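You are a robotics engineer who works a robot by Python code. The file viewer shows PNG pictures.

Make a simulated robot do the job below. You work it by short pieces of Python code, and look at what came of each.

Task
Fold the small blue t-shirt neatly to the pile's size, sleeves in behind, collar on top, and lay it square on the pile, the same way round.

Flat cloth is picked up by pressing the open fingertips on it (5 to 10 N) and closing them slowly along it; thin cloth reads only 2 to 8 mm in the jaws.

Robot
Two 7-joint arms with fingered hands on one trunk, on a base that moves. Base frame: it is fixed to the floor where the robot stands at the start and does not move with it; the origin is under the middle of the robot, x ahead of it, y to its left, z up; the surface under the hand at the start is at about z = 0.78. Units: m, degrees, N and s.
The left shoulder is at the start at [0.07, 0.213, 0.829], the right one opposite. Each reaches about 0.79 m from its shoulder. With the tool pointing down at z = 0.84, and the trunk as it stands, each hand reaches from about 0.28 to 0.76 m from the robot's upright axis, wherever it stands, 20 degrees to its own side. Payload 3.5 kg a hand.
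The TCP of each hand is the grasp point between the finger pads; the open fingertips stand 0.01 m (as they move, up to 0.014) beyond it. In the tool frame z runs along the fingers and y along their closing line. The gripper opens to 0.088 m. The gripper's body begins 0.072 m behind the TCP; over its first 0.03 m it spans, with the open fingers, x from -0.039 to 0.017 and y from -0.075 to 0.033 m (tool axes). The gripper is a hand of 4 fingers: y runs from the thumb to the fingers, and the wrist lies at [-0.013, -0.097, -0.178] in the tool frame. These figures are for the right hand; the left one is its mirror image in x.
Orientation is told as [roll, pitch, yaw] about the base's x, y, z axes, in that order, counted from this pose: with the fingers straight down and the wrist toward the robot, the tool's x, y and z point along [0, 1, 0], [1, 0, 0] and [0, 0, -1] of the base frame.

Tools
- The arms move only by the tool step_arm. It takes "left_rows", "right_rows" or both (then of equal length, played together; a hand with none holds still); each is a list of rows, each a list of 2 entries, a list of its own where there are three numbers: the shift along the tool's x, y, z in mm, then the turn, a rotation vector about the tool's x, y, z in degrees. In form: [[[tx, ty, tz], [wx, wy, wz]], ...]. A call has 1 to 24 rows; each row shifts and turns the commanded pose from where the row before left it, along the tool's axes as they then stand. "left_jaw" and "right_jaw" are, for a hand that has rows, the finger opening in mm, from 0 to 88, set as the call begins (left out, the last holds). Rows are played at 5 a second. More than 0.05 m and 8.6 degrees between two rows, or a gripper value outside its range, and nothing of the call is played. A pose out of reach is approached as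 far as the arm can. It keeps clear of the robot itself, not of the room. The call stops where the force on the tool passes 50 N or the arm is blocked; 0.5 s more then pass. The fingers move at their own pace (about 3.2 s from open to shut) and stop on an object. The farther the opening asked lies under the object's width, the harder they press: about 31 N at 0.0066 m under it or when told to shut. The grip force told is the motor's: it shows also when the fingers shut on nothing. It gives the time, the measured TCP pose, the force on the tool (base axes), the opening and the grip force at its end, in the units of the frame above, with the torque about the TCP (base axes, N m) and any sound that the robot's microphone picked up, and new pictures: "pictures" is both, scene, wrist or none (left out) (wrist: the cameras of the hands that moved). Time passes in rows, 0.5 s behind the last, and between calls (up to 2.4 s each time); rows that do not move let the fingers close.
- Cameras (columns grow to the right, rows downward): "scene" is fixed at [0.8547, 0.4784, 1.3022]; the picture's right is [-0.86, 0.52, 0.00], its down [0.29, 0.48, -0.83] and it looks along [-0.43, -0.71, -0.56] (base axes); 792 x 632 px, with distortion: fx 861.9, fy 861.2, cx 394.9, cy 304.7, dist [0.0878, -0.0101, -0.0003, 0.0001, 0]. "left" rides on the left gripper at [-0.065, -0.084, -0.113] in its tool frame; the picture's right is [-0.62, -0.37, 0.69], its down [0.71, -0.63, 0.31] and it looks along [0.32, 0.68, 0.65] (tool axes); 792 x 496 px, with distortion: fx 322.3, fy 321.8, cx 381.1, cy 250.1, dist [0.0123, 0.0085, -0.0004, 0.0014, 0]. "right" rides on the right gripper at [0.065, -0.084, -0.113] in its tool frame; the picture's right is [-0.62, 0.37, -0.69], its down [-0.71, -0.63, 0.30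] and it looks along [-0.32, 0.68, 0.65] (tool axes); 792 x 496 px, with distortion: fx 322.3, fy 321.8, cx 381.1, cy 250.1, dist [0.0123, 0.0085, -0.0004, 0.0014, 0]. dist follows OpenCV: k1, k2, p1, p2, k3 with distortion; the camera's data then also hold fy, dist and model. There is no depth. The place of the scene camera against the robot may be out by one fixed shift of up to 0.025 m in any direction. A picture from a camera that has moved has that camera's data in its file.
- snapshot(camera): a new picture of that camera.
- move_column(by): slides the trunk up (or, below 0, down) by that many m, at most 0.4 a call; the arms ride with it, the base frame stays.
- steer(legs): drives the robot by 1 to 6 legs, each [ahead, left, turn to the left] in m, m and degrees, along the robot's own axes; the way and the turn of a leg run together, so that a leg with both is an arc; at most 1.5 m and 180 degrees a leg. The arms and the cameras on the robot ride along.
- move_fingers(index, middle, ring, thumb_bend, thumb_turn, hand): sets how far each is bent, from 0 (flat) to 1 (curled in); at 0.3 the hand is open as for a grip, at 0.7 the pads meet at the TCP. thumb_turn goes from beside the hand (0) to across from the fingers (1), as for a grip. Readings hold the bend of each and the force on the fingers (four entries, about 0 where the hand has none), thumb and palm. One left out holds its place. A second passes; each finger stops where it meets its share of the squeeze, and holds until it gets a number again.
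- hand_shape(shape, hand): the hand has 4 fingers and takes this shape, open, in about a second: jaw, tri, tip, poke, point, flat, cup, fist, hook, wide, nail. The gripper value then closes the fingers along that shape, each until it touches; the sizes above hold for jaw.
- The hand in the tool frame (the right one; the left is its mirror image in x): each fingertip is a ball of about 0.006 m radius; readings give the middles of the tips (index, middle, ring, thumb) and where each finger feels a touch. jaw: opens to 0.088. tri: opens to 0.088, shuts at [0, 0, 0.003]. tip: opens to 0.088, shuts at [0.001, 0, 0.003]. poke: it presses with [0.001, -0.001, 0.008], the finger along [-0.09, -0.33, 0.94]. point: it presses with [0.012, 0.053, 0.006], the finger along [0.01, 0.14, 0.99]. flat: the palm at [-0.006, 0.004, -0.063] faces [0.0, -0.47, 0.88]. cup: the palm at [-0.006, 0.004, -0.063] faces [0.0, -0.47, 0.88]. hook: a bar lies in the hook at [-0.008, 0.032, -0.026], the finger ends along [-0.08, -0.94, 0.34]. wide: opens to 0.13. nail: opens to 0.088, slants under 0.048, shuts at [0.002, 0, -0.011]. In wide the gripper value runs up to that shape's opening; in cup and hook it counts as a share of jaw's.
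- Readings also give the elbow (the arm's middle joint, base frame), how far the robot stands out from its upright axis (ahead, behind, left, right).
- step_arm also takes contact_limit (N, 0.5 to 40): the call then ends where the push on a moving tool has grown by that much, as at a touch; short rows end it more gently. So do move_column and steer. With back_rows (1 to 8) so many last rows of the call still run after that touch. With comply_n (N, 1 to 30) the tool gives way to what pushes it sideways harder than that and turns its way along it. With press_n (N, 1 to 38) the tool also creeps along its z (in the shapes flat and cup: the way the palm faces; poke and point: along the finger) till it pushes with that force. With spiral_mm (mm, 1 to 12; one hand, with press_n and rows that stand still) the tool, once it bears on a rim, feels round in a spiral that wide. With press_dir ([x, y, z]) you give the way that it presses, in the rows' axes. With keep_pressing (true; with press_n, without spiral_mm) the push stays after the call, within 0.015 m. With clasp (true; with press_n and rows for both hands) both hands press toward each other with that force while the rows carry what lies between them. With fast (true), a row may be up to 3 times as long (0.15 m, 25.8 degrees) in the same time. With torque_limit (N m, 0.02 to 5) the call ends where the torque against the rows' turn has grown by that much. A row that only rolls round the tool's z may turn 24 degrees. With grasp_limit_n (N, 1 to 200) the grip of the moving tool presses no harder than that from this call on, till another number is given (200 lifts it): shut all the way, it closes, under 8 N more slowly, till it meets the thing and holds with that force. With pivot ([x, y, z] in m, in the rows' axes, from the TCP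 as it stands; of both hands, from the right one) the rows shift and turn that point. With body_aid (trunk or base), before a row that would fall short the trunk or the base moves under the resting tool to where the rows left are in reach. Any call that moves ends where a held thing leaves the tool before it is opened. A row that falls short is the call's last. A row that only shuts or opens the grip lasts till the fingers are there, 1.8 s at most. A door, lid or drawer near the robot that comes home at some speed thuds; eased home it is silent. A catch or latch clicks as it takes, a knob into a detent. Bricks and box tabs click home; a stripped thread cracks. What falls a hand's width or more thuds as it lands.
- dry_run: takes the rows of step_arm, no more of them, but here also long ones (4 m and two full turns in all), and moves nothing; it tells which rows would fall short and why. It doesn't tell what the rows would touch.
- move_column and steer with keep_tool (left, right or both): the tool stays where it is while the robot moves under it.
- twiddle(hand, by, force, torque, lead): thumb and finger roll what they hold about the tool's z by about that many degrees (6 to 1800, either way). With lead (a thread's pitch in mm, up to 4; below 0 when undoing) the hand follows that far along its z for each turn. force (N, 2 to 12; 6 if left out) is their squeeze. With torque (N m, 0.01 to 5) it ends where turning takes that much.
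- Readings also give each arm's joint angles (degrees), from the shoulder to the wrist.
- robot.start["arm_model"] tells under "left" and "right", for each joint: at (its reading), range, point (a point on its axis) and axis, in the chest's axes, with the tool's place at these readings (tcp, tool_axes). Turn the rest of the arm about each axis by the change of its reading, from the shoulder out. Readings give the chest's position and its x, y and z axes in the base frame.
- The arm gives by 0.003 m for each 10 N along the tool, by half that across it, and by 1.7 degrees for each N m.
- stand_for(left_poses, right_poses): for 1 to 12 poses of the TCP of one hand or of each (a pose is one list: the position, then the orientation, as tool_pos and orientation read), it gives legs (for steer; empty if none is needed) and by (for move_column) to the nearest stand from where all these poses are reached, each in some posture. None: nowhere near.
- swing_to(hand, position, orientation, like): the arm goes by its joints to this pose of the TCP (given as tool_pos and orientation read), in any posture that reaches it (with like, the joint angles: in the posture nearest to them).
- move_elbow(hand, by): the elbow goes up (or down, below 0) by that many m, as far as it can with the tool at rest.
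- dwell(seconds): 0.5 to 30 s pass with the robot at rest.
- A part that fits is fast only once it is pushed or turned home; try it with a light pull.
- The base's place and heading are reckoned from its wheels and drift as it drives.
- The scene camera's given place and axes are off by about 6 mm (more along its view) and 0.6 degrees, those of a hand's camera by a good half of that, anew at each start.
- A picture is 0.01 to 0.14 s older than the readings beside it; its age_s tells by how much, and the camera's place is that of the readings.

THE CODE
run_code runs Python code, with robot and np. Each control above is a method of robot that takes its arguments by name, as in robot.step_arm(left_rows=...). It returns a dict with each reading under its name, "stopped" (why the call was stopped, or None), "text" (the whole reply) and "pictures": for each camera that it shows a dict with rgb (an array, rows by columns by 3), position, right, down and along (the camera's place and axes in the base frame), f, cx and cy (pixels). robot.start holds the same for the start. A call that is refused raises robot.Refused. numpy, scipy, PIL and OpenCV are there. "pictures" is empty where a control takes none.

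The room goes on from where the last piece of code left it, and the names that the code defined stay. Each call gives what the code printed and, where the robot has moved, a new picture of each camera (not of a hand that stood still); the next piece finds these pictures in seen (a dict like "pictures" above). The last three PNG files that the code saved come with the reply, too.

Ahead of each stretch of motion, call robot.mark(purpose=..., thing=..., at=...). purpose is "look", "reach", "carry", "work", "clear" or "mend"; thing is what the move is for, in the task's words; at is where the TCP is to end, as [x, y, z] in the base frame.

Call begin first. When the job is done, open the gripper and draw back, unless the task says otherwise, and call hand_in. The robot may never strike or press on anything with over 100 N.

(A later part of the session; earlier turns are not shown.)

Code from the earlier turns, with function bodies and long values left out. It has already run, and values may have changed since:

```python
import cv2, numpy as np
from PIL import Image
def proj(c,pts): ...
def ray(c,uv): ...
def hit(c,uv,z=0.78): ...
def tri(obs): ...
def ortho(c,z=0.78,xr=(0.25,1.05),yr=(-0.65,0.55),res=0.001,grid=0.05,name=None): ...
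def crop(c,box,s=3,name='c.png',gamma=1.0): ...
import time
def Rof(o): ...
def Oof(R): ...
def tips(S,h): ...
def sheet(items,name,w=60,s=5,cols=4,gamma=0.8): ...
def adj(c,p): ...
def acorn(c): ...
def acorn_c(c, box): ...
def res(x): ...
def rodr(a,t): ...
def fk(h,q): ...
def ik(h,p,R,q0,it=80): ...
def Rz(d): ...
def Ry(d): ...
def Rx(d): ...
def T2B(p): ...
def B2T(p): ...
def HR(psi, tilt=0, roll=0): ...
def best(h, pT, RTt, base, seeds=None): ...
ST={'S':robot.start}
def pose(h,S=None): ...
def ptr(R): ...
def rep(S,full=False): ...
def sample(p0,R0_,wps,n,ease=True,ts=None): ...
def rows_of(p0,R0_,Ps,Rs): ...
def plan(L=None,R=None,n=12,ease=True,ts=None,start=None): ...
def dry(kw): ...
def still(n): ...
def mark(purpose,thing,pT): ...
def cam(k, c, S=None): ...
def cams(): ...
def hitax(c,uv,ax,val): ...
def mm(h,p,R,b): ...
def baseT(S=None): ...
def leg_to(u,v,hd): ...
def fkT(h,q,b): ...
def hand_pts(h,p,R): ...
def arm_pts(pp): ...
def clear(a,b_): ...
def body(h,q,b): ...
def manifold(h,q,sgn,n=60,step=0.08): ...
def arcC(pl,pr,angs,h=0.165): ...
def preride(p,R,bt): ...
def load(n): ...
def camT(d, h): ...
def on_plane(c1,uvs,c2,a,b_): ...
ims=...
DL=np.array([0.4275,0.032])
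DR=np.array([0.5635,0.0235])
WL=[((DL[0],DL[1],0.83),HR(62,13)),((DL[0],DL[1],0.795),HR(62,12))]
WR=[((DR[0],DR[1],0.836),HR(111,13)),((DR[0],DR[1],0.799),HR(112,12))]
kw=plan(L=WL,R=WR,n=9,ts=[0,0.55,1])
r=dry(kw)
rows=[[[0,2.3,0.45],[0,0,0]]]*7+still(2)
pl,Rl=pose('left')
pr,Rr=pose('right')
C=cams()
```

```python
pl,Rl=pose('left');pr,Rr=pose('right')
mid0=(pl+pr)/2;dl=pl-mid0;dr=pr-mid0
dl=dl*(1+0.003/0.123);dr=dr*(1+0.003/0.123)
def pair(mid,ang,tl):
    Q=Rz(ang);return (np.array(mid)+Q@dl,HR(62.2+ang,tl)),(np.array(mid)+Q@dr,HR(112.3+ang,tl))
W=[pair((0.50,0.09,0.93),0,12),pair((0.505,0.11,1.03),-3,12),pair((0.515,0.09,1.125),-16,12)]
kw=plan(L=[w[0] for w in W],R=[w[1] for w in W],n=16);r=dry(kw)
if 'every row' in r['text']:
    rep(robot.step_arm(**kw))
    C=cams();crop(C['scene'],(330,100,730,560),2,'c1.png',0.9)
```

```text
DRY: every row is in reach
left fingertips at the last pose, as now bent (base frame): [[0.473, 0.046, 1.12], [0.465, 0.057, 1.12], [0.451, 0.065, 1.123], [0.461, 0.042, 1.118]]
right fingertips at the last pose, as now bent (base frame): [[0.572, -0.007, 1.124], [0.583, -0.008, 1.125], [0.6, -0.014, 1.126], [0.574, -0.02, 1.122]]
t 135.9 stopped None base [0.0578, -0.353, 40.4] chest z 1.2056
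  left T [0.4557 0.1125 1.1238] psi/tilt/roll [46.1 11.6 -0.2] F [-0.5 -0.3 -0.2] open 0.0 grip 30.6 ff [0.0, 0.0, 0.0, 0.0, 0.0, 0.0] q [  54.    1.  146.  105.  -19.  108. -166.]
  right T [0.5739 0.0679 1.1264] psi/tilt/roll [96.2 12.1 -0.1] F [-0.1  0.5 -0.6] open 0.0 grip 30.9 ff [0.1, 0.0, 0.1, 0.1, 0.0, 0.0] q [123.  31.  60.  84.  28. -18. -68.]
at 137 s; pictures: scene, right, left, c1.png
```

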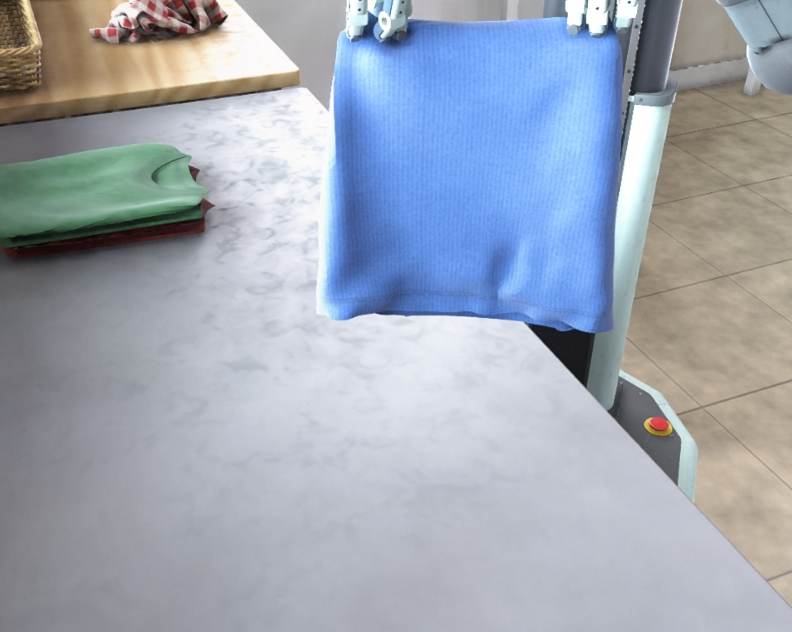

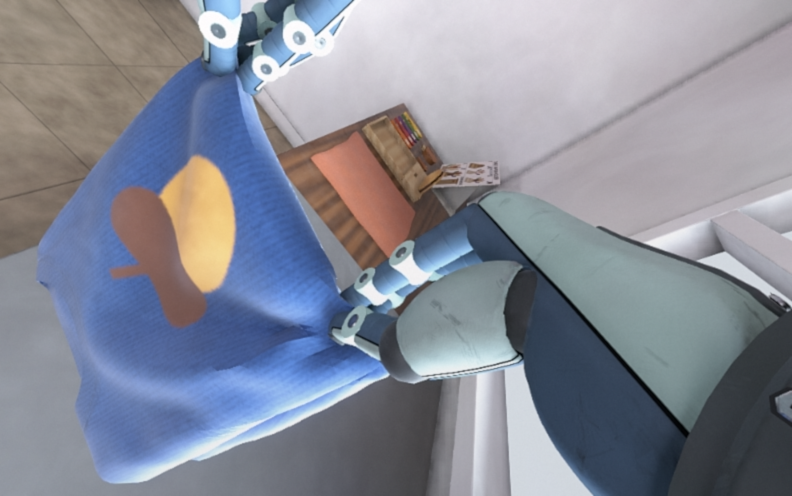

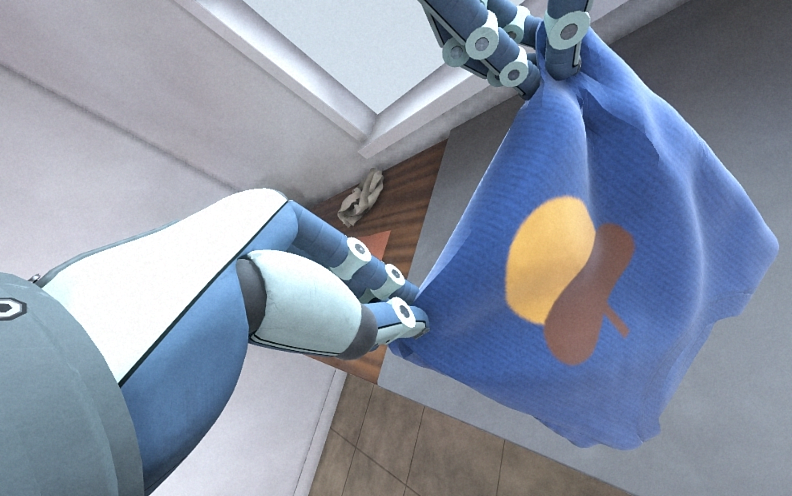

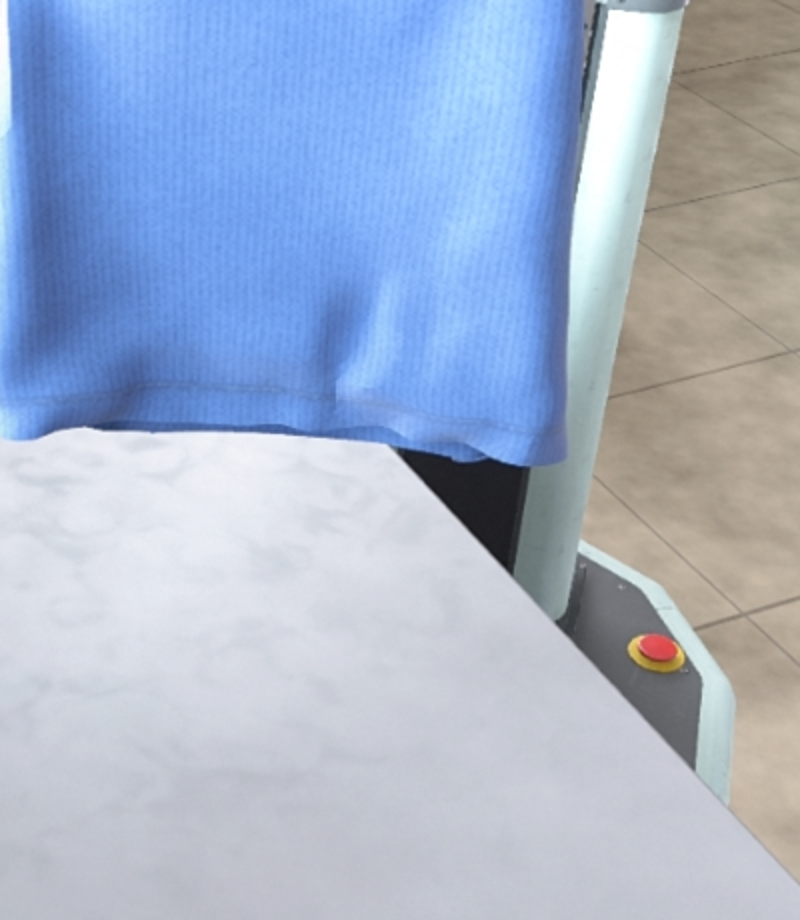

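```python
crop(C['left'],(500,200,792,470),3,'c1.png',0.8);crop(C['right'],(20,200,300,496),3,'c2.png',0.8)
pl,Rl=pose('left');pr,Rr=pose('right');mid=(pl+pr)/2;e=(pr-pl);e[2]=0;e/=np.linalg.norm(e);nrm=np.array([-e[1],e[0],0])
print('mid',mid,'line angle',np.degrees(np.arctan2(e[1],e[0])))
for offn in (0.0,0.02,0.04):
    r_=ray(C['scene'],[(318,313),(612,330),(460,316)]);p=np.array(C['scene']['position']);X=p+r_*(((mid+offn*nrm-p)@nrm)/(r_@nrm))[:,None]
    print(offn,[((x-mid)@e).round(3) for x in X],(X[:,2]-mid[2]).round(3))
for nm,a,b_ in (('tipN',(657,440),(42,283)),('tipF',(750,296),(78,402)),('shF',(778,243),(108,482)),('shN',(590,446),(38,250)),('stem',(626,335),(112,273))):
    X,er=tri([(C['left'],a),(C['right'],b_)]);print(nm,((X-mid)@e).round(3),((X-mid)@nrm).round(3),(X[2]-mid[2]).round(3),np.round(er,4))
ang0=np.degrees(np.arctan2(e[1],e[0]))
dl=pl-mid;dr=pr-mid;psl=ptr(Rl)[0];psr=ptr(Rr)[0]
def pair(m,ang,tl):   # ang: turn from the present hanging pose
    Q=Rz(ang);return (np.array(m)+Q@dl,HR(psl+ang,tl)),(np.array(m)+Q@dr,HR(psr+ang,tl))
A=-90-ang0;print('turn needed',A)
for bt in [(0.18,-0.38,0),(0.18,-0.33,-8),(0.19,-0.28,-16),(0.2,-0.25,-22),(0.2,-0.32,-22)]:
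    W=[pair(m,A,tl) for m,tl in(((0.62,-0.42,1.11),12),((0.70,-0.42,1.02),10),((0.80,-0.42,0.91),5),((0.87,-0.42,0.84),0))]
    kw=plan(L=[preride(*w[0],bt) for w in W],R=[preride(*w[1],bt) for w in W],n=24)
    print(bt,[l[:190] for l in robot.dry_run(**kw)['text'].split('\n') if 'fingertips' not in l])
```

```text
mid [0.5148 0.0902 1.1251] line angle -20.653879256905615
0.0 [np.float64(0.117), np.float64(-0.124), np.float64(0.002)] [-0.233 -0.255 -0.239]
0.02 [np.float64(0.115), np.float64(-0.117), np.float64(0.004)] [-0.22  -0.241 -0.225]
0.04 [np.float64(0.114), np.float64(-0.11), np.float64(0.007)] [-0.206 -0.226 -0.211]
tipN -0.068 -0.027 -0.262 [0.0039 0.0039]
tipF 0.037 -0.055 -0.178 [0.0033 0.0033]
shF 0.092 -0.044 -0.223 [0.0027 0.0027]
shN -0.1 -0.008 -0.259 [0.01 0.01]
stem -0.019 -0.036 -0.122 [0.002 0.002]
turn needed -69.34612074309439
(0.18, -0.38, 0) ['left hand would fall short: row 5, 6, 8, 10, 11, 12, 13, 14, 15, 16, 17, 18, 19, 20, 21, 23 (row 5: joint 3, 6 at its end (1 is at the shoulder); short by 0.013 m and 1.0 degrees; another po']
(0.18, -0.33, -8) ['left hand would fall short: row 5, 6, 7, 11, 12, 13, 14, 15, 16, 17, 18, 19, 20, 21, 23 (row 5: joint 3, 6 at its end (1 is at the shoulder); short by 0.021 m and 1.0 degrees; another postur', 'right hand would fall short: row 23 (row 23: the arm is stretched; short by 0.005 m and 0.0 degrees; the last pose is in reach with the trunk moved by -0.05 m; with body_aid the robot looks ']
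(0.19, -0.28, -16) ['left hand would fall short: row 4, 5, 6, 7, 12, 13, 14, 15, 16, 17, 18, 19, 20, 21, 23 (row 4: joint 3, 6 at its end (1 is at the shoulder); short by 0.006 m and 0.0 degrees; another posture', 'right hand would fall short: row 21, 22, 23 (row 21: the arm is stretched; short by 0.007 m and 0.0 degrees; the last pose is in reach with the trunk moved by -0.15 m; with body_aid the robo']
(0.2, -0.25, -22) ['left hand would fall short: row 4, 5, 6, 7, 13, 14, 15, 16, 17, 18, 19, 20, 21, 22 (row 4: joint 3, 6 at its end (1 is at the shoulder); short by 0.011 m and 1.0 degrees; another posture of ', 'right hand would fall short: row 20, 21, 22, 23 (row 20: the arm is stretched; short by 0.009 m and 0.0 degrees; no clear posture reaches the last pose from here; it does with the base 0.1 m']
(0.2, -0.32, -22) ['left hand would fall short: row 4, 5, 6, 7, 8, 12, 13, 14, 15, 16, 17, 18, 19, 20, 21, 22 (row 4: joint 3, 6 at its end (1 is at the shoulder); short by 0.019 m and 0.0 degrees; another post', 'right hand would fall short: row 21, 22, 23 (row 21: the arm is stretched; short by 0.019 m and 1.0 degrees; no clear posture reaches the last pose from here; it does with the base 0.1 m ahe']
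at 137 s; pictures: scene, c1.png, c2.png
```

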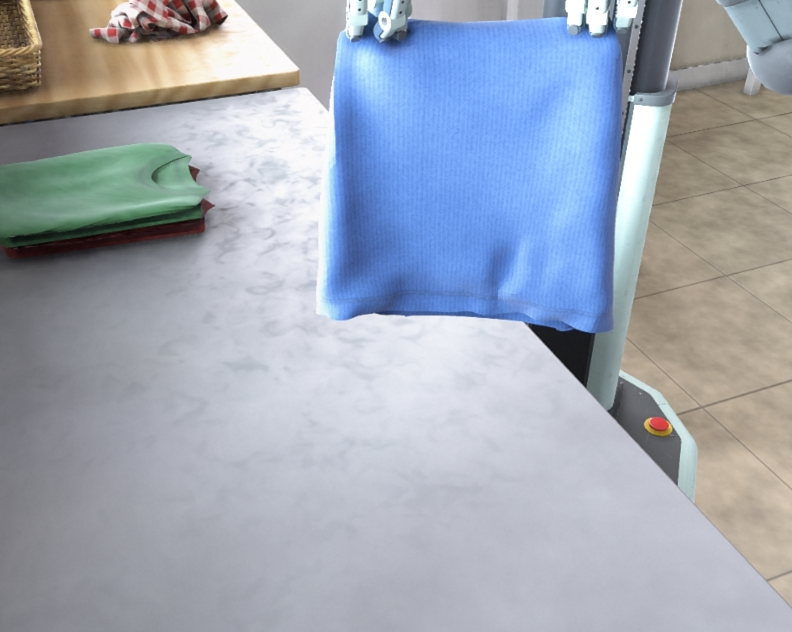

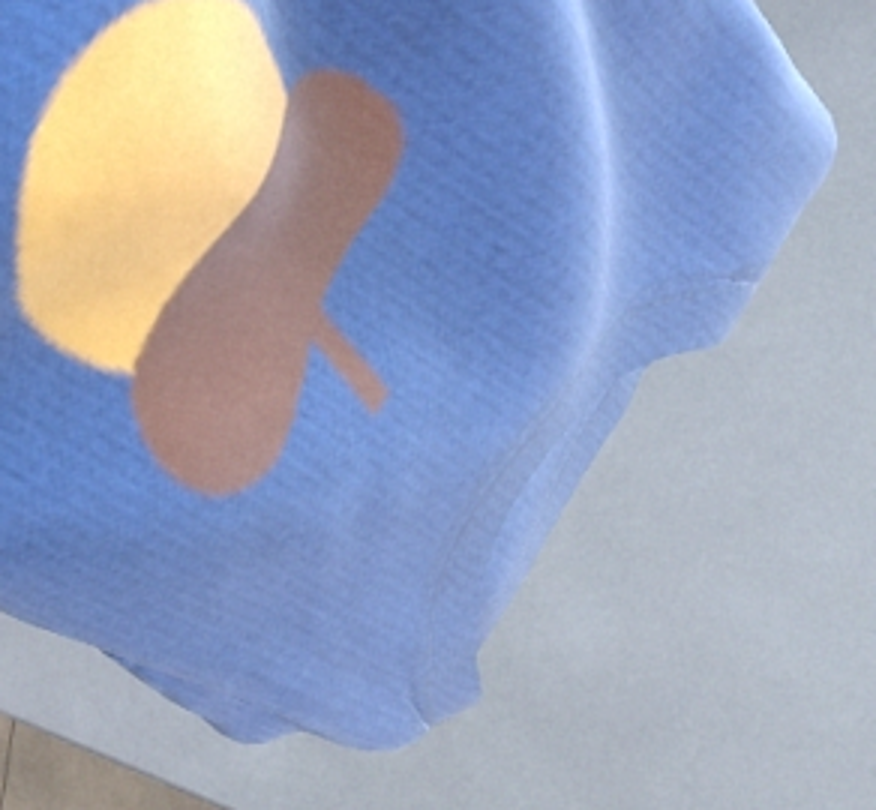

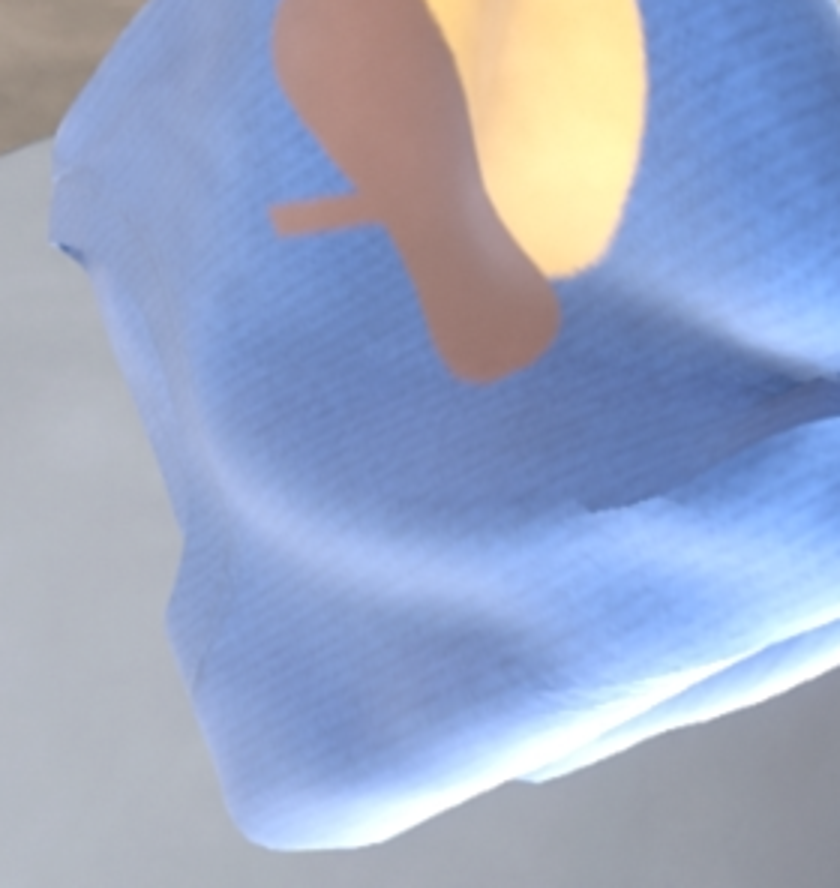

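```python
for nm,ob in (('hemF',[(C['scene'],(318,313)),(C['right'],(198,461))]),('hemN',[(C['scene'],(612,330)),(C['left'],(533,416))])):
    X,er=tri(ob);print(nm,((X-mid)@e).round(3),((X-mid)@nrm).round(3),(X[2]-mid[2]).round(3),np.round(er,4))
def short(kw):
    t=robot.dry_run(**kw)['text'];return 'OK' if 'every row' in t else ' | '.join(l.replace('hand would fall short','')[:110] for l in t.split('\n') if 'fingertips' not in l)
bt=(0.2,-0.41,0)
t0=time.time()
for u1,z1,tl1,fa in ((0.85,1.125,30,0.5),(0.85,1.125,12,0.0),(0.9,1.125,25,0.0),(0.8,1.125,35,0.0),(0.8,1.125,35,1.0),(0.9,1.125,30,1.0),(0.78,1.16,40,0.5),(0.75,1.125,-10,0.5)):
  for tl2 in (12,28):
    a1=A-(1-fa)*(A+48.4)
    W=[pair((u1,-0.42,z1),a1,tl1)]+[pair(m,A,tl) for m,tl in(((0.63,-0.42,1.11),tl2),((0.70,-0.42,1.02),tl2*0.8),((0.80,-0.42,0.91),tl2*0.4),((0.87,-0.42,0.84),0))]
    kw={}
    for h,i in(('left',0),('right',1)):
        p0,Q0=pose(h);ws=[preride(*w[i],bt) for w in W];kw[h+'_rows']=rows_of(p0,Q0,[w[0] for w in ws],[w[1] for w in ws])
    print(u1,z1,tl1,fa,tl2,short(kw))
print(time.time()-t0)
```

```text
hemF 0.118 0.01 -0.226 [0.0017 0.0017]
hemN -0.109 0.039 -0.227 [0.0017 0.0017]
0.85 1.125 30 0.5 12 left : row 1, 2, 3, 4, 5 (row 1: joint 3, 7 at its end (1 is at the shoulder); short by 0.051 m and 15.0 degre
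0.85 1.125 30 0.5 28 left : row 1, 2, 3, 4, 5 (row 1: joint 3, 7 at its end (1 is at the shoulder); short by 0.051 m and 15.0 degre | right : row 2 (row 2: joint 4 at its end (1 is at the shoulder); short by 0.017 m and 1.0 degrees; another pos
0.85 1.125 12 0.0 12 left : row 1, 2, 3, 4, 5 (row 1: joint 3, 7 at its end (1 is at the shoulder); short by 0.027 m and 0.0 degree
0.85 1.125 12 0.0 28 left : row 1, 2, 3, 4, 5 (row 1: joint 3, 7 at its end (1 is at the shoulder); short by 0.027 m and 0.0 degree | right : row 2 (row 2: joint 4 at its end (1 is at the shoulder); short by 0.014 m and 1.0 degrees; another pos
0.9 1.125 25 0.0 12 left : row 1, 2, 3, 4, 5 (row 1: joint 3, 7 at its end (1 is at the shoulder); short by 0.037 m and 4.0 degree
0.9 1.125 25 0.0 28 left : row 1, 2, 3, 4, 5 (row 1: joint 3, 7 at its end (1 is at the shoulder); short by 0.037 m and 4.0 degree | right : row 2 (row 2: joint 4 at its end (1 is at the shoulder); short by 0.016 m and 1.0 degrees; another pos
0.8 1.125 35 0.0 12 left : row 2, 3, 4, 5 (row 2: joint 3, 7 at its end (1 is at the shoulder); short by 0.061 m and 13.0 degrees;
0.8 1.125 35 0.0 28 left : row 2, 3, 4, 5 (row 2: joint 3, 7 at its end (1 is at the shoulder); short by 0.036 m and 6.0 degrees;  | right : row 2 (row 2: joint 4 at its end (1 is at the shoulder); short by 0.016 m and 2.0 degrees; another pos
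0.8 1.125 35 1.0 12 left : row 1, 2, 3, 4, 5 (row 1: joint 3, 7 at its end (1 is at the shoulder); short by 0.027 m and 26.0 degre
0.8 1.125 35 1.0 28 left : row 1, 2, 3, 4, 5 (row 1: joint 3, 7 at its end (1 is at the shoulder); short by 0.027 m and 26.0 degre | right : row 2 (row 2: joint 4 at its end (1 is at the shoulder); short by 0.018 m and 1.0 degrees; another pos
0.9 1.125 30 1.0 12 left : row 1, 2, 3, 4, 5 (row 1: joint 3, 7 at its end (1 is at the shoulder); short by 0.116 m and 25.0 degre
0.9 1.125 30 1.0 28 left : row 1, 2, 3, 4, 5 (row 1: joint 3, 7 at its end (1 is at the shoulder); short by 0.116 m and 25.0 degre | right : row 2 (row 2: joint 4 at its end (1 is at the shoulder); short by 0.017 m and 0.0 degrees; another pos
0.78 1.16 40 0.5 12 left : row 1, 2, 3, 4, 5 (row 1: joint 3, 7 at its end (1 is at the shoulder); short by 0.009 m and 7.0 degree
0.78 1.16 40 0.5 28 left : row 1, 2, 3, 4, 5 (row 1: joint 3, 7 at its end (1 is at the shoulder); short by 0.009 m and 7.0 degree | right : row 2 (row 2: joint 4 at its end (1 is at the shoulder); short by 0.019 m and 2.0 degrees; another pos
0.75 1.125 -10 0.5 12 left : row 1, 2, 3, 4, 5 (row 1: joint 3, 7 at its end (1 is at the shoulder); short by 0.028 m and 20.0 degre
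0.75 1.125 -10 0.5 28 left : row 1, 2, 3, 4, 5 (row 1: joint 3, 7 at its end (1 is at the shoulder); short by 0.028 m and 20.0 degre | right : row 2 (row 2: joint 4 at its end (1 is at the shoulder); short by 0.01 m and 3.0 degrees; another post
4.468843698501587
at 137 s; pictures: scene
```

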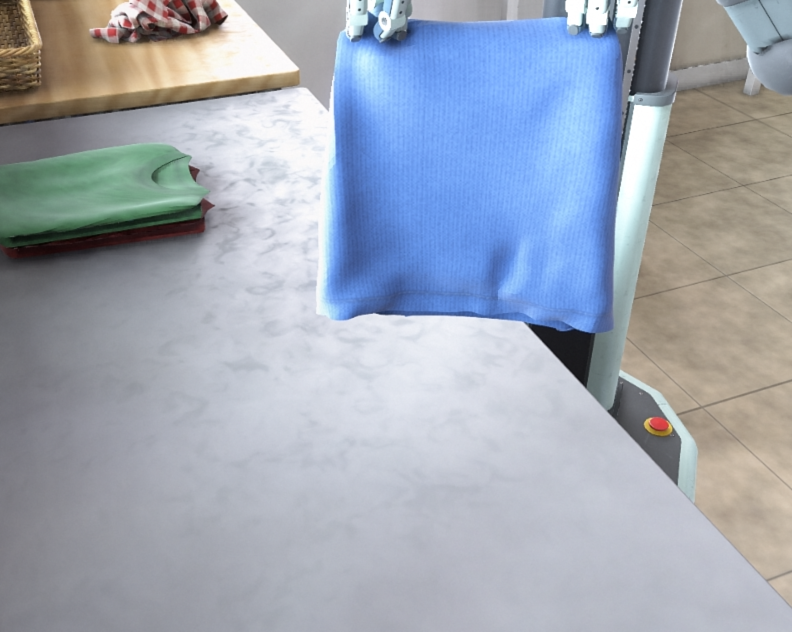

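```python
b=tuple(baseT())+(1.205,)
q0=np.array(ST['S']['left_joint angles'])
for sg in (-1,1):
    print(sg)
    for q,e_ in manifold('left',q0,sg,n=40,step=0.1)[::5]: print('  ',q.round(),e_)
o=best('left',pl,Rl,b,seeds=[np.radians([110,20,60,100,40,20,-40])]);q1=np.degrees(o[1]);print(o[0],q1.round())
for s in np.linspace(0,1,9):
    p,R,pp=fkT('left',q0+(q1-q0)*s,b);print(round(s,2),(p-pl).round(3),ptr(R).round())
for sg in (-1,1):
    print(sg)
    for q,e_ in manifold('left',q1,sg,n=40,step=0.1)[::5]: print('  ',q.round(),e_)
```

```text
-1
   [  55.    2.  144.  104.  -24.  108. -168.] [ 0.3239  0.2082 -0.1492]
   [  61.    7.  133.  102.  -46.  111. -180.] [ 0.3361  0.226  -0.1255]
   [  69.   10.  122.   99.  -68.  115. -190.] [ 0.3484  0.2387 -0.0925]
   [  78.   12.  108.   95.  -88.  122. -199.] [ 0.358   0.2475 -0.0503]
   [  89.   13.   92.   90. -105.  133. -202.] [ 0.362   0.2506 -0.0012]
   [ 101.   11.   75.   86. -119.  145. -202.] [0.3589 0.2436 0.0487]
   [ 111.    7.   57.   82. -132.  158. -197.] [0.3494 0.2237 0.0929]
   [ 119.   -1.   39.   78. -145.  170. -189.] [0.3358 0.1915 0.1256]
1
   [  53.    0.  148.  105.  -15.  108. -163.] [ 0.3195  0.1996 -0.1561]
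   [  50.   -5.  158.  105.    9.  108. -151.] [ 0.3103  0.1746 -0.1661]
   [  49.  -12.  168.  104.   31.  109. -139.] [ 0.3042  0.1454 -0.1657]
   [  50.  -20.  179.  101.   54.  112. -128.] [ 0.3004  0.1136 -0.1548]
   [  53.  -28.  191.   98.   75.  117. -118.] [ 0.2967  0.0801 -0.1337]
   [  59.  -37.  206.   93.   94.  125. -111.] [ 0.2908  0.047  -0.1032]
   [  67.  -45.  224.   89.  109.  136. -109.] [ 0.2833  0.0204 -0.0667]
   [  78.  -50.  245.   86.  120.  146. -110.] [ 0.277   0.0047 -0.0296]
26.35351709183876 [132.  12.  60.  99.  58.  10.  -7.]
0.0 [-0.006 -0.003  0.004] [46. 12. -0.]
0.12 [ 0.05  -0.029  0.08 ] [45. 32. -0.]
0.25 [ 0.096 -0.084  0.133] [37. 48. -0.]
0.38 [ 0.127 -0.146  0.148] [21. 56.  4.]
0.5 [ 0.143 -0.191  0.122] [ 6. 54.  9.]
0.62 [ 0.14  -0.195  0.073] [ 1. 45.  8.]
0.75 [ 0.116 -0.156  0.024] [ 8. 32.  4.]
0.88 [ 0.069 -0.083 -0.004] [23. 20.  1.]
1.0 [ 0.  0. -0.] [46. 12. -0.]
-1
   [135.  11.  56.  99.  55.   9.  -5.] [0.2877 0.2457 0.1966]
   [145.   2.  40. 101.  38.   3.   4.] [0.2559 0.2054 0.2295]
   [152.  -9.  26. 103.  21.  -1.  13.] [0.2249 0.1531 0.2447]
   [157. -22.  12. 103.   3.  -3.  23.] [0.1995 0.0956 0.2387]
   [158. -36.  -3. 103. -16.  -2.  33.] [0.1838 0.0412 0.2126]
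   [155. -48. -19. 102. -32.   1.  42.] [ 0.179  -0.0016  0.1723]
   [146. -58. -39. 101. -46.   5.  49.] [ 0.183  -0.028   0.1295]
   [132. -64. -60.  99. -56.  10.  55.] [ 0.1909 -0.0405  0.0932]
1
   [130.  14.  63.  98.  61.  12.  -8.] [0.2997 0.2575 0.1798]
   [118.  18.  81.  96.  75.  21. -15.] [0.326  0.2751 0.1325]
   [105.  18. 100.  93.  88.  31. -21.] [0.3459 0.2761 0.0819]
   [ 94.  14. 118.  89. 101.  43. -24.] [0.3587 0.2605 0.0334]
   [ 85.   7. 135.  84. 115.  55. -25.] [ 0.3639  0.2297 -0.0058]
   [ 80.  -1. 149.  78. 132.  68. -19.] [ 0.3624  0.1905 -0.0264]
   [ 79.  -9. 157.  72. 152.  76.  -4.] [ 0.3577  0.1569 -0.0281]
   [ 79. -14. 159.  67. 171.  80.  15.] [ 0.3524  0.1336 -0.0265]
at 137 s; pictures: none, as the robot has not moved
```

```python
rng=np.random.default_rng(1)
bt=(0.17,-0.41,0)
def kwW(W,bt=None):
    kw={}
    for h,i in(('left',0),('right',1)):
        p0,Q0=pose(h);ws=[(preride(*w[i],bt) if bt else w[i]) for w in W];kw[h+'_rows']=rows_of(p0,Q0,[w[0] for w in ws],[w[1] for w in ws])
    return kw
# present midpoint as it will be after the drive
bb=baseT();m_after=Rz(bt[2]-bb[2])@(mid-[bb[0],bb[1],0])+[bt[0],bt[1],0];a_after=bt[2]-bb[2];print(m_after,a_after,A)
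LAY=[pair(m,A,tl) for m,tl in(((0.63,-0.42,1.11),15),((0.70,-0.42,1.02),12),((0.80,-0.42,0.91),7),((0.85,-0.42,0.85),4))]
res_=[];t0=time.time()
for k in range(140):
    t1=rng.uniform(35,58);t2=rng.uniform(25,55)
    m1=m_after+[rng.uniform(-0.02,0.12),rng.uniform(-0.06,0.06),rng.uniform(0,0.07)];m2=np.array([rng.uniform(0.7,0.86),rng.uniform(-0.5,-0.36),rng.uniform(1.11,1.17)])
    a1=a_after+rng.uniform(-8,8);a2=A+rng.uniform(-5,10)
    s=short(kwW([pair(m1,a1,t1),pair(m2,a2,t2)]+LAY,bt))
    if s=='OK': res_.append((np.linalg.norm(m1-m_after)+np.linalg.norm(m2-m1)+np.linalg.norm(m2-[0.63,-0.42,1.11])+0.004*max(t1,t2),m1,a1,t1,m2,a2,t2))
    elif k<8: print(s)
res_.sort(key=lambda t:t[0]);print(len(res_),time.time()-t0)
for r_ in res_[:6]: print([np.round(v,3) for v in r_])
```

```text
[ 0.764  -0.4288  1.1251] -48.4 -69.34612074309439
left : row 1, 2, 3, 4, 5, 6 (row 1: joint 3, 7 at its end (1 is at the shoulder); short by 0.044 m and 16.0 de
left : row 3, 4, 5, 6 (row 3: joint 3, 7 at its end (1 is at the shoulder); short by 0.112 m and 13.0 degrees;
left : row 2, 3, 4, 5, 6 (row 2: joint 3, 7 at its end (1 is at the shoulder); short by 0.028 m and 4.0 degree
83 19.83127474784851
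[np.float64(0.4), array([ 0.777, -0.44 ,  1.144]), np.float64(-40.409), np.float64(50.517), array([ 0.708, -0.413,  1.148]), np.float64(-65.331), np.float64(53.226)]
[np.float64(0.402), array([ 0.763, -0.431,  1.15 ]), np.float64(-49.482), np.float64(41.646), array([ 0.787, -0.416,  1.148]), np.float64(-61.042), np.float64(46.6)]
[np.float64(0.406), array([ 0.776, -0.416,  1.133]), np.float64(-46.227), np.float64(51.352), array([ 0.726, -0.403,  1.16 ]), np.float64(-65.649), np.float64(54.994)]
[np.float64(0.408), array([ 0.746, -0.452,  1.178]), np.float64(-50.885), np.float64(44.11), array([ 0.726, -0.449,  1.161]), np.float64(-70.702), np.float64(52.035)]
[np.float64(0.411), array([ 0.771, -0.392,  1.138]), np.float64(-42.375), np.float64(50.716), array([ 0.713, -0.38 ,  1.162]), np.float64(-67.267), np.float64(48.613)]
[np.float64(0.414), array([ 0.772, -0.46 ,  1.16 ]), np.float64(-52.989), np.float64(39.09), array([ 0.784, -0.433,  1.142]), np.float64(-62.667), np.float64(43.808)]
at 137 s; pictures: scene
```

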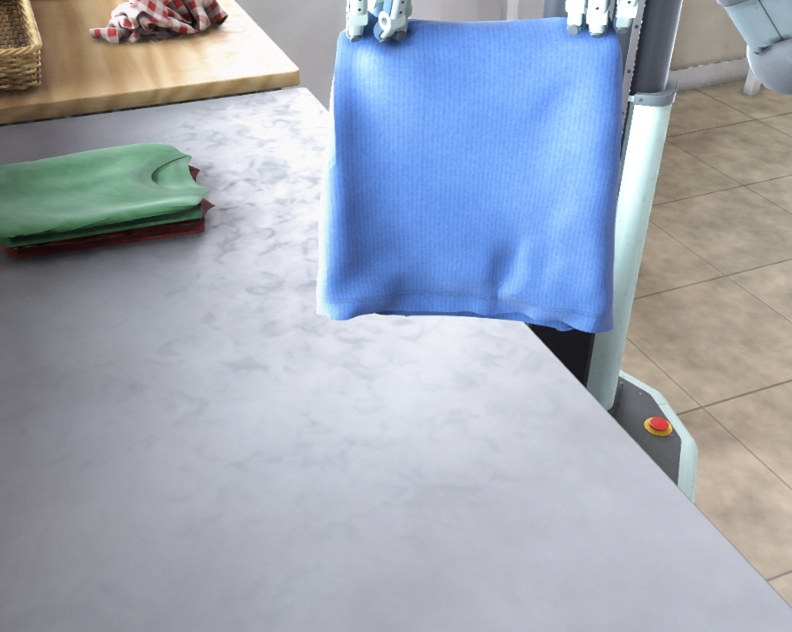

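```python
for bt in [(0.19,-0.37,0),(0.19,-0.37,-5),(0.21,-0.36,-4),(0.17,-0.39,0)]:
    m_after=Rz(bt[2]-bb[2])@(mid-[bb[0],bb[1],0])+[bt[0],bt[1],0];a_after=bt[2]-bb[2]
    for uend,tend in((0.86,3),(0.88,3),(0.87,-8)):
        LAY=[pair(m,A,tl) for m,tl in(((0.64,-0.42,1.11),18),((0.70,-0.42,1.02),12),((0.80,-0.42,0.91),7),((uend,-0.42,0.845),tend))]
        m1=m_after+[0,-0.005,0.022];m2=np.array([0.76,(m_after[1]-0.42)/2,1.148])
        print(bt,m_after.round(3),uend,tend,short(kwW([pair(m1,a_after,46),pair(m2,A+4,50)]+LAY,bt)))
```

```text
(0.19, -0.37, 0) [ 0.784 -0.389  1.125] 0.86 3 OK
(0.19, -0.37, 0) [ 0.784 -0.389  1.125] 0.88 3 OK
(0.19, -0.37, 0) [ 0.784 -0.389  1.125] 0.87 -8 left : row 6 (row 6: the arm is stretched; short by 0.008 m and 1.0 degrees; the last pose is in reach with th
(0.19, -0.37, -5) [ 0.78  -0.44   1.125] 0.86 3 left : row 3 (row 3: joint 3 at its end (1 is at the shoulder); short by 0.097 m and 25.0 degrees; another pos
(0.19, -0.37, -5) [ 0.78  -0.44   1.125] 0.88 3 left : row 3 (row 3: joint 3 at its end (1 is at the shoulder); short by 0.097 m and 25.0 degrees; another pos
(0.19, -0.37, -5) [ 0.78  -0.44   1.125] 0.87 -8 left : row 3 (row 3: joint 3 at its end (1 is at the shoulder); short by 0.097 m and 25.0 degrees; another pos | right : row 6 (row 6: the arm is stretched; short by 0.006 m and 1.0 degrees; the last pose is in reach with t
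(0.21, -0.36, -4) [ 0.801 -0.42   1.125] 0.86 3 left : row 4, 5, 6 (row 4: joint 3, 7 at its end (1 is at the shoulder); short by 0.061 m and 4.0 degrees; ano
(0.21, -0.36, -4) [ 0.801 -0.42   1.125] 0.88 3 left : row 4, 5, 6 (row 4: joint 3, 7 at its end (1 is at the shoulder); short by 0.061 m and 4.0 degrees; ano
(0.21, -0.36, -4) [ 0.801 -0.42   1.125] 0.87 -8 left : row 4, 5, 6 (row 4: joint 3, 7 at its end (1 is at the shoulder); short by 0.061 m and 4.0 degrees; ano
(0.17, -0.39, 0) [ 0.764 -0.409  1.125] 0.86 3 OK
(0.17, -0.39, 0) [ 0.764 -0.409  1.125] 0.88 3 left : row 6 (row 6: the arm is stretched; short by 0.007 m and 0.0 degrees; another posture of the arm reache
(0.17, -0.39, 0) [ 0.764 -0.409  1.125] 0.87 -8 left : row 6 (row 6: the arm is stretched; short by 0.021 m and 3.0 degrees; the last pose is in reach with th | right : row 6 (row 6: the arm is stretched; short by 0.008 m and 1.0 degrees; the last pose is in reach with t
at 137 s; pictures: scene
```

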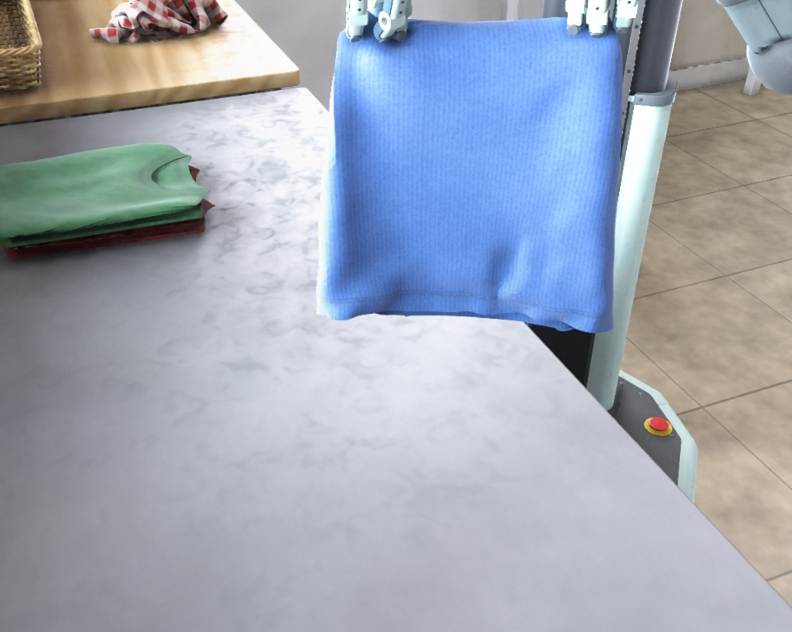

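```python
mark('carry','folded blue t-shirt',(0.865,-0.357,0.845))
lg=leg_to(0.19,-0.375,0.5);print(lg)
rep(robot.steer(legs=[lg]));print(baseT());print([l for l in ST['S']['text'].split('\n') if 'short' in l or 'bump' in l])
C=cams()
```

```text
[0.0641, -0.067, -47.9]
t 139.3 stopped None base [0.1392, -0.4021, -7.6] chest z 1.2055
  left T [ 0.7641 -0.3316  1.1235] psi/tilt/roll [-1.9 11.6 -0.2] F [-0.6  0.2  0. ] open 0.0 grip 30.7 ff [0.0, 0.0, 0.0, 0.0, 0.1, 0.1] q [  54.    2.  146.  105.  -19.  108. -166.]
  right T [ 0.8097 -0.4488  1.1269] psi/tilt/roll [48.2 12.1 -0.2] F [-0.1 -0.1 -0.4] open 0.0 grip 31.1 ff [0.0, 0.1, 0.0, 0.1, 0.1, 0.0] q [123.  31.  60.  85.  28. -18. -68.]
[ 0.1938 -0.3788  0.4   ]
[]
at 140 s; pictures: scene, right, left
```

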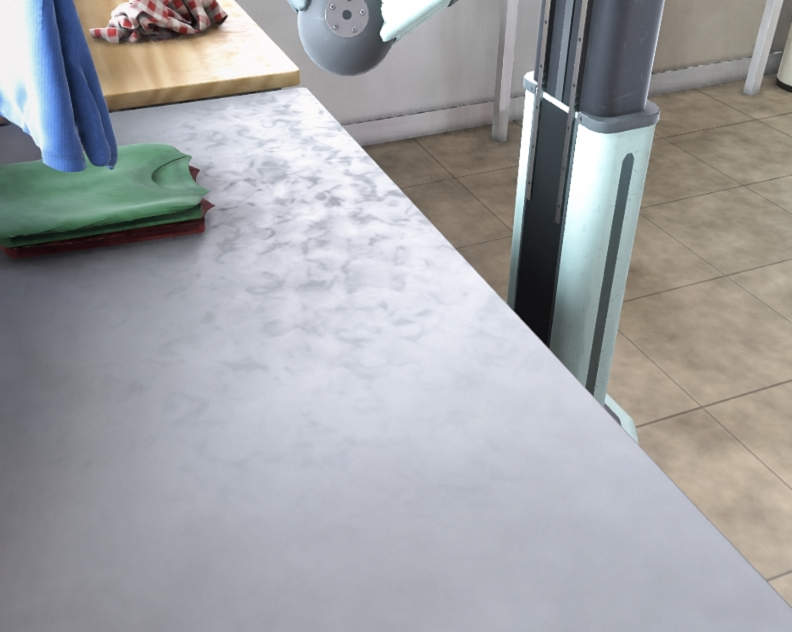

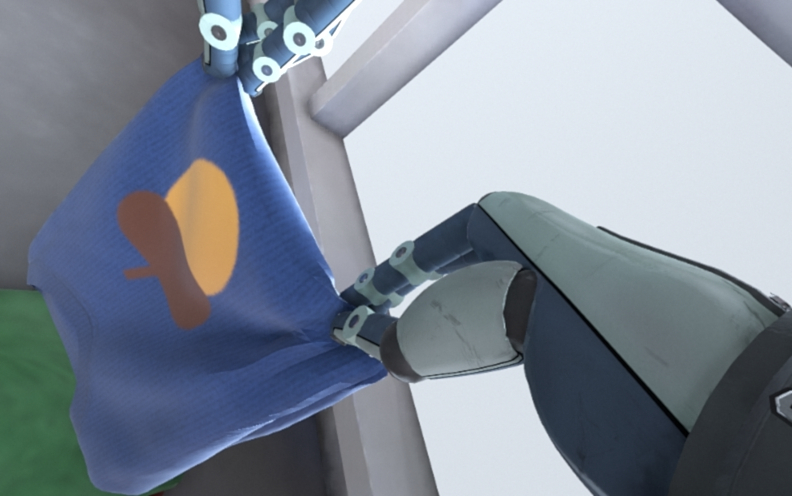

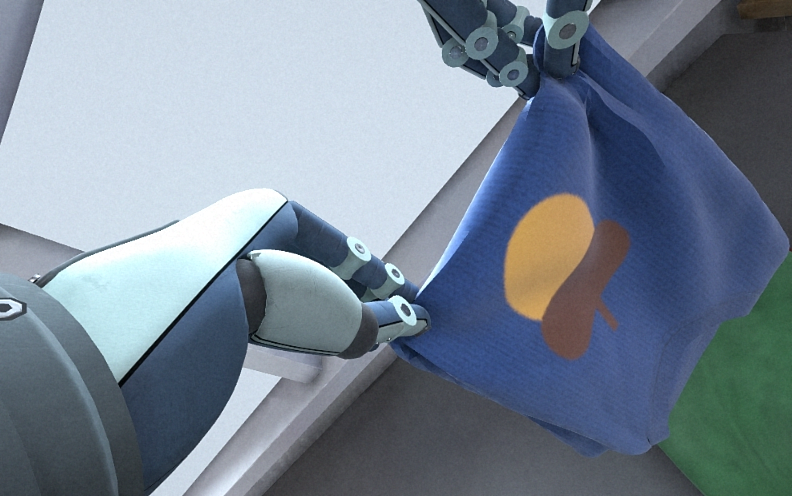

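```python
ims=[(255*(ortho(C[k],z=0.81,xr=(0.55,0.95),yr=(-0.6,-0.25),res=0.0006,grid=0.025)/255.)**0.7).astype(np.uint8) for k in('left','right')]
Image.fromarray(np.hstack(ims)).save('c2.png')
pl,Rl=pose('left');pr,Rr=pose('right');mid=(pl+pr)/2;e=(pr-pl);ang0=np.degrees(np.arctan2(e[1],e[0]))
dl=pl-mid;dr=pr-mid;psl=ptr(Rl)[0];psr=ptr(Rr)[0];A=-90-ang0;print(mid,A,dl)
VC=-0.42
LAYP=(((0.625,1.04),8),((0.70,1.0),8),((0.77,0.95),6),((0.83,0.89),4),((0.868,0.845),2))
def turnW(u0,z0,t0_): return [pair(mid+[0,-0.005,0.022],0,46),pair((0.76,(mid[1]+VC)/2,1.148),A+4,50),pair((0.67,VC,1.125),A,28),pair((u0,VC,z0),A,t0_)]
for u0,z0,t0_ in((0.595,1.09,8),(0.61,1.09,10),(0.625,1.09,12)):
    print(u0,short(kwW(turnW(u0,z0,t0_)+[pair((u,VC,z),A,tl) for (u,z),tl in LAYP])))
    W=turnW(u0,z0,t0_);print('   rows',short(plan(L=[w[0] for w in W],R=[w[1] for w in W],n=24)))
```

```text
[ 0.7869 -0.3902  1.1252] -21.284866484902153 [-0.0228  0.0586 -0.0017]
0.595 OK
   rows OK
0.61 OK
   rows OK
0.625 OK
   rows OK
at 140 s; pictures: scene, c2.png
```

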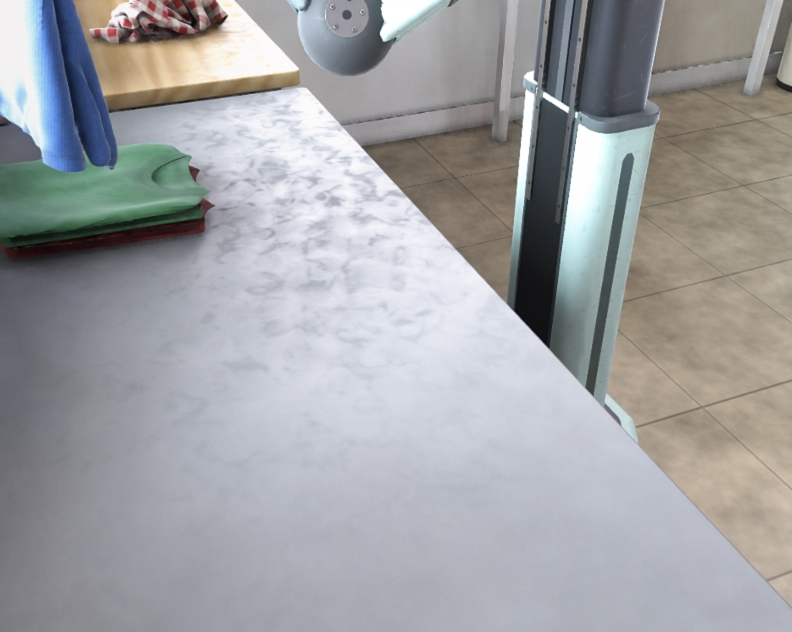

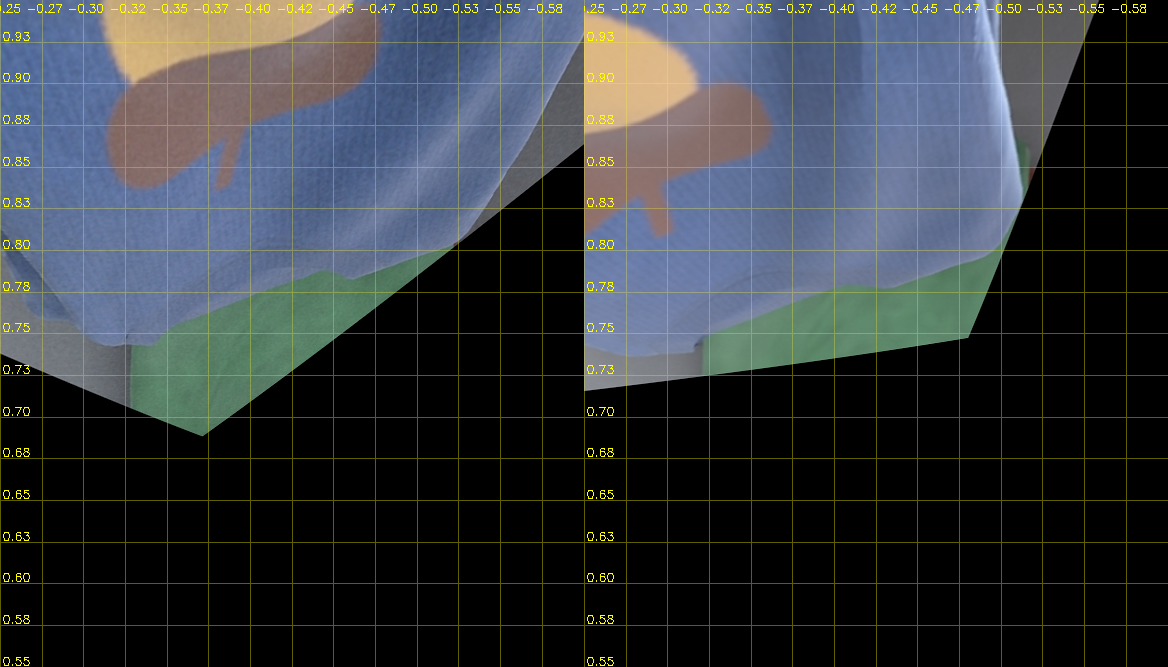

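```python
W=turnW(0.60,1.095,8)
kw=plan(L=[w[0] for w in W],R=[w[1] for w in W],n=24);s=short(kw);print(s)
if s=='OK':
    rep(robot.step_arm(**kw))
    C=cams();crop(C['scene'],(100,0,380,260),4,'c1.png',0.9)
```

```text
OK
t 145.4 stopped None base [0.1393, -0.4021, -7.6] chest z 1.2054
  left T [ 0.6002 -0.3582  1.093 ] psi/tilt/roll [-23.2   7.9  -0. ] F [-0.3  0.2 -0.1] open 0.0 grip 30.9 ff [0.0, 0.1, 0.1, 0.1, 0.0, 0.0] q [124.  24.  86. 136.  75.  17.   0.]
  right T [ 0.5995 -0.4843  1.0974] psi/tilt/roll [26.9  8.2  0.1] F [ 0.1  0.2 -0.7] open 0.0 grip 31.1 ff [0.0, 0.1, 0.0, 0.0, 0.0, 0.0] q [140.  47.  66. 143.  56.  12. -19.]
at 146 s; pictures: scene, right, left, c1.png
```

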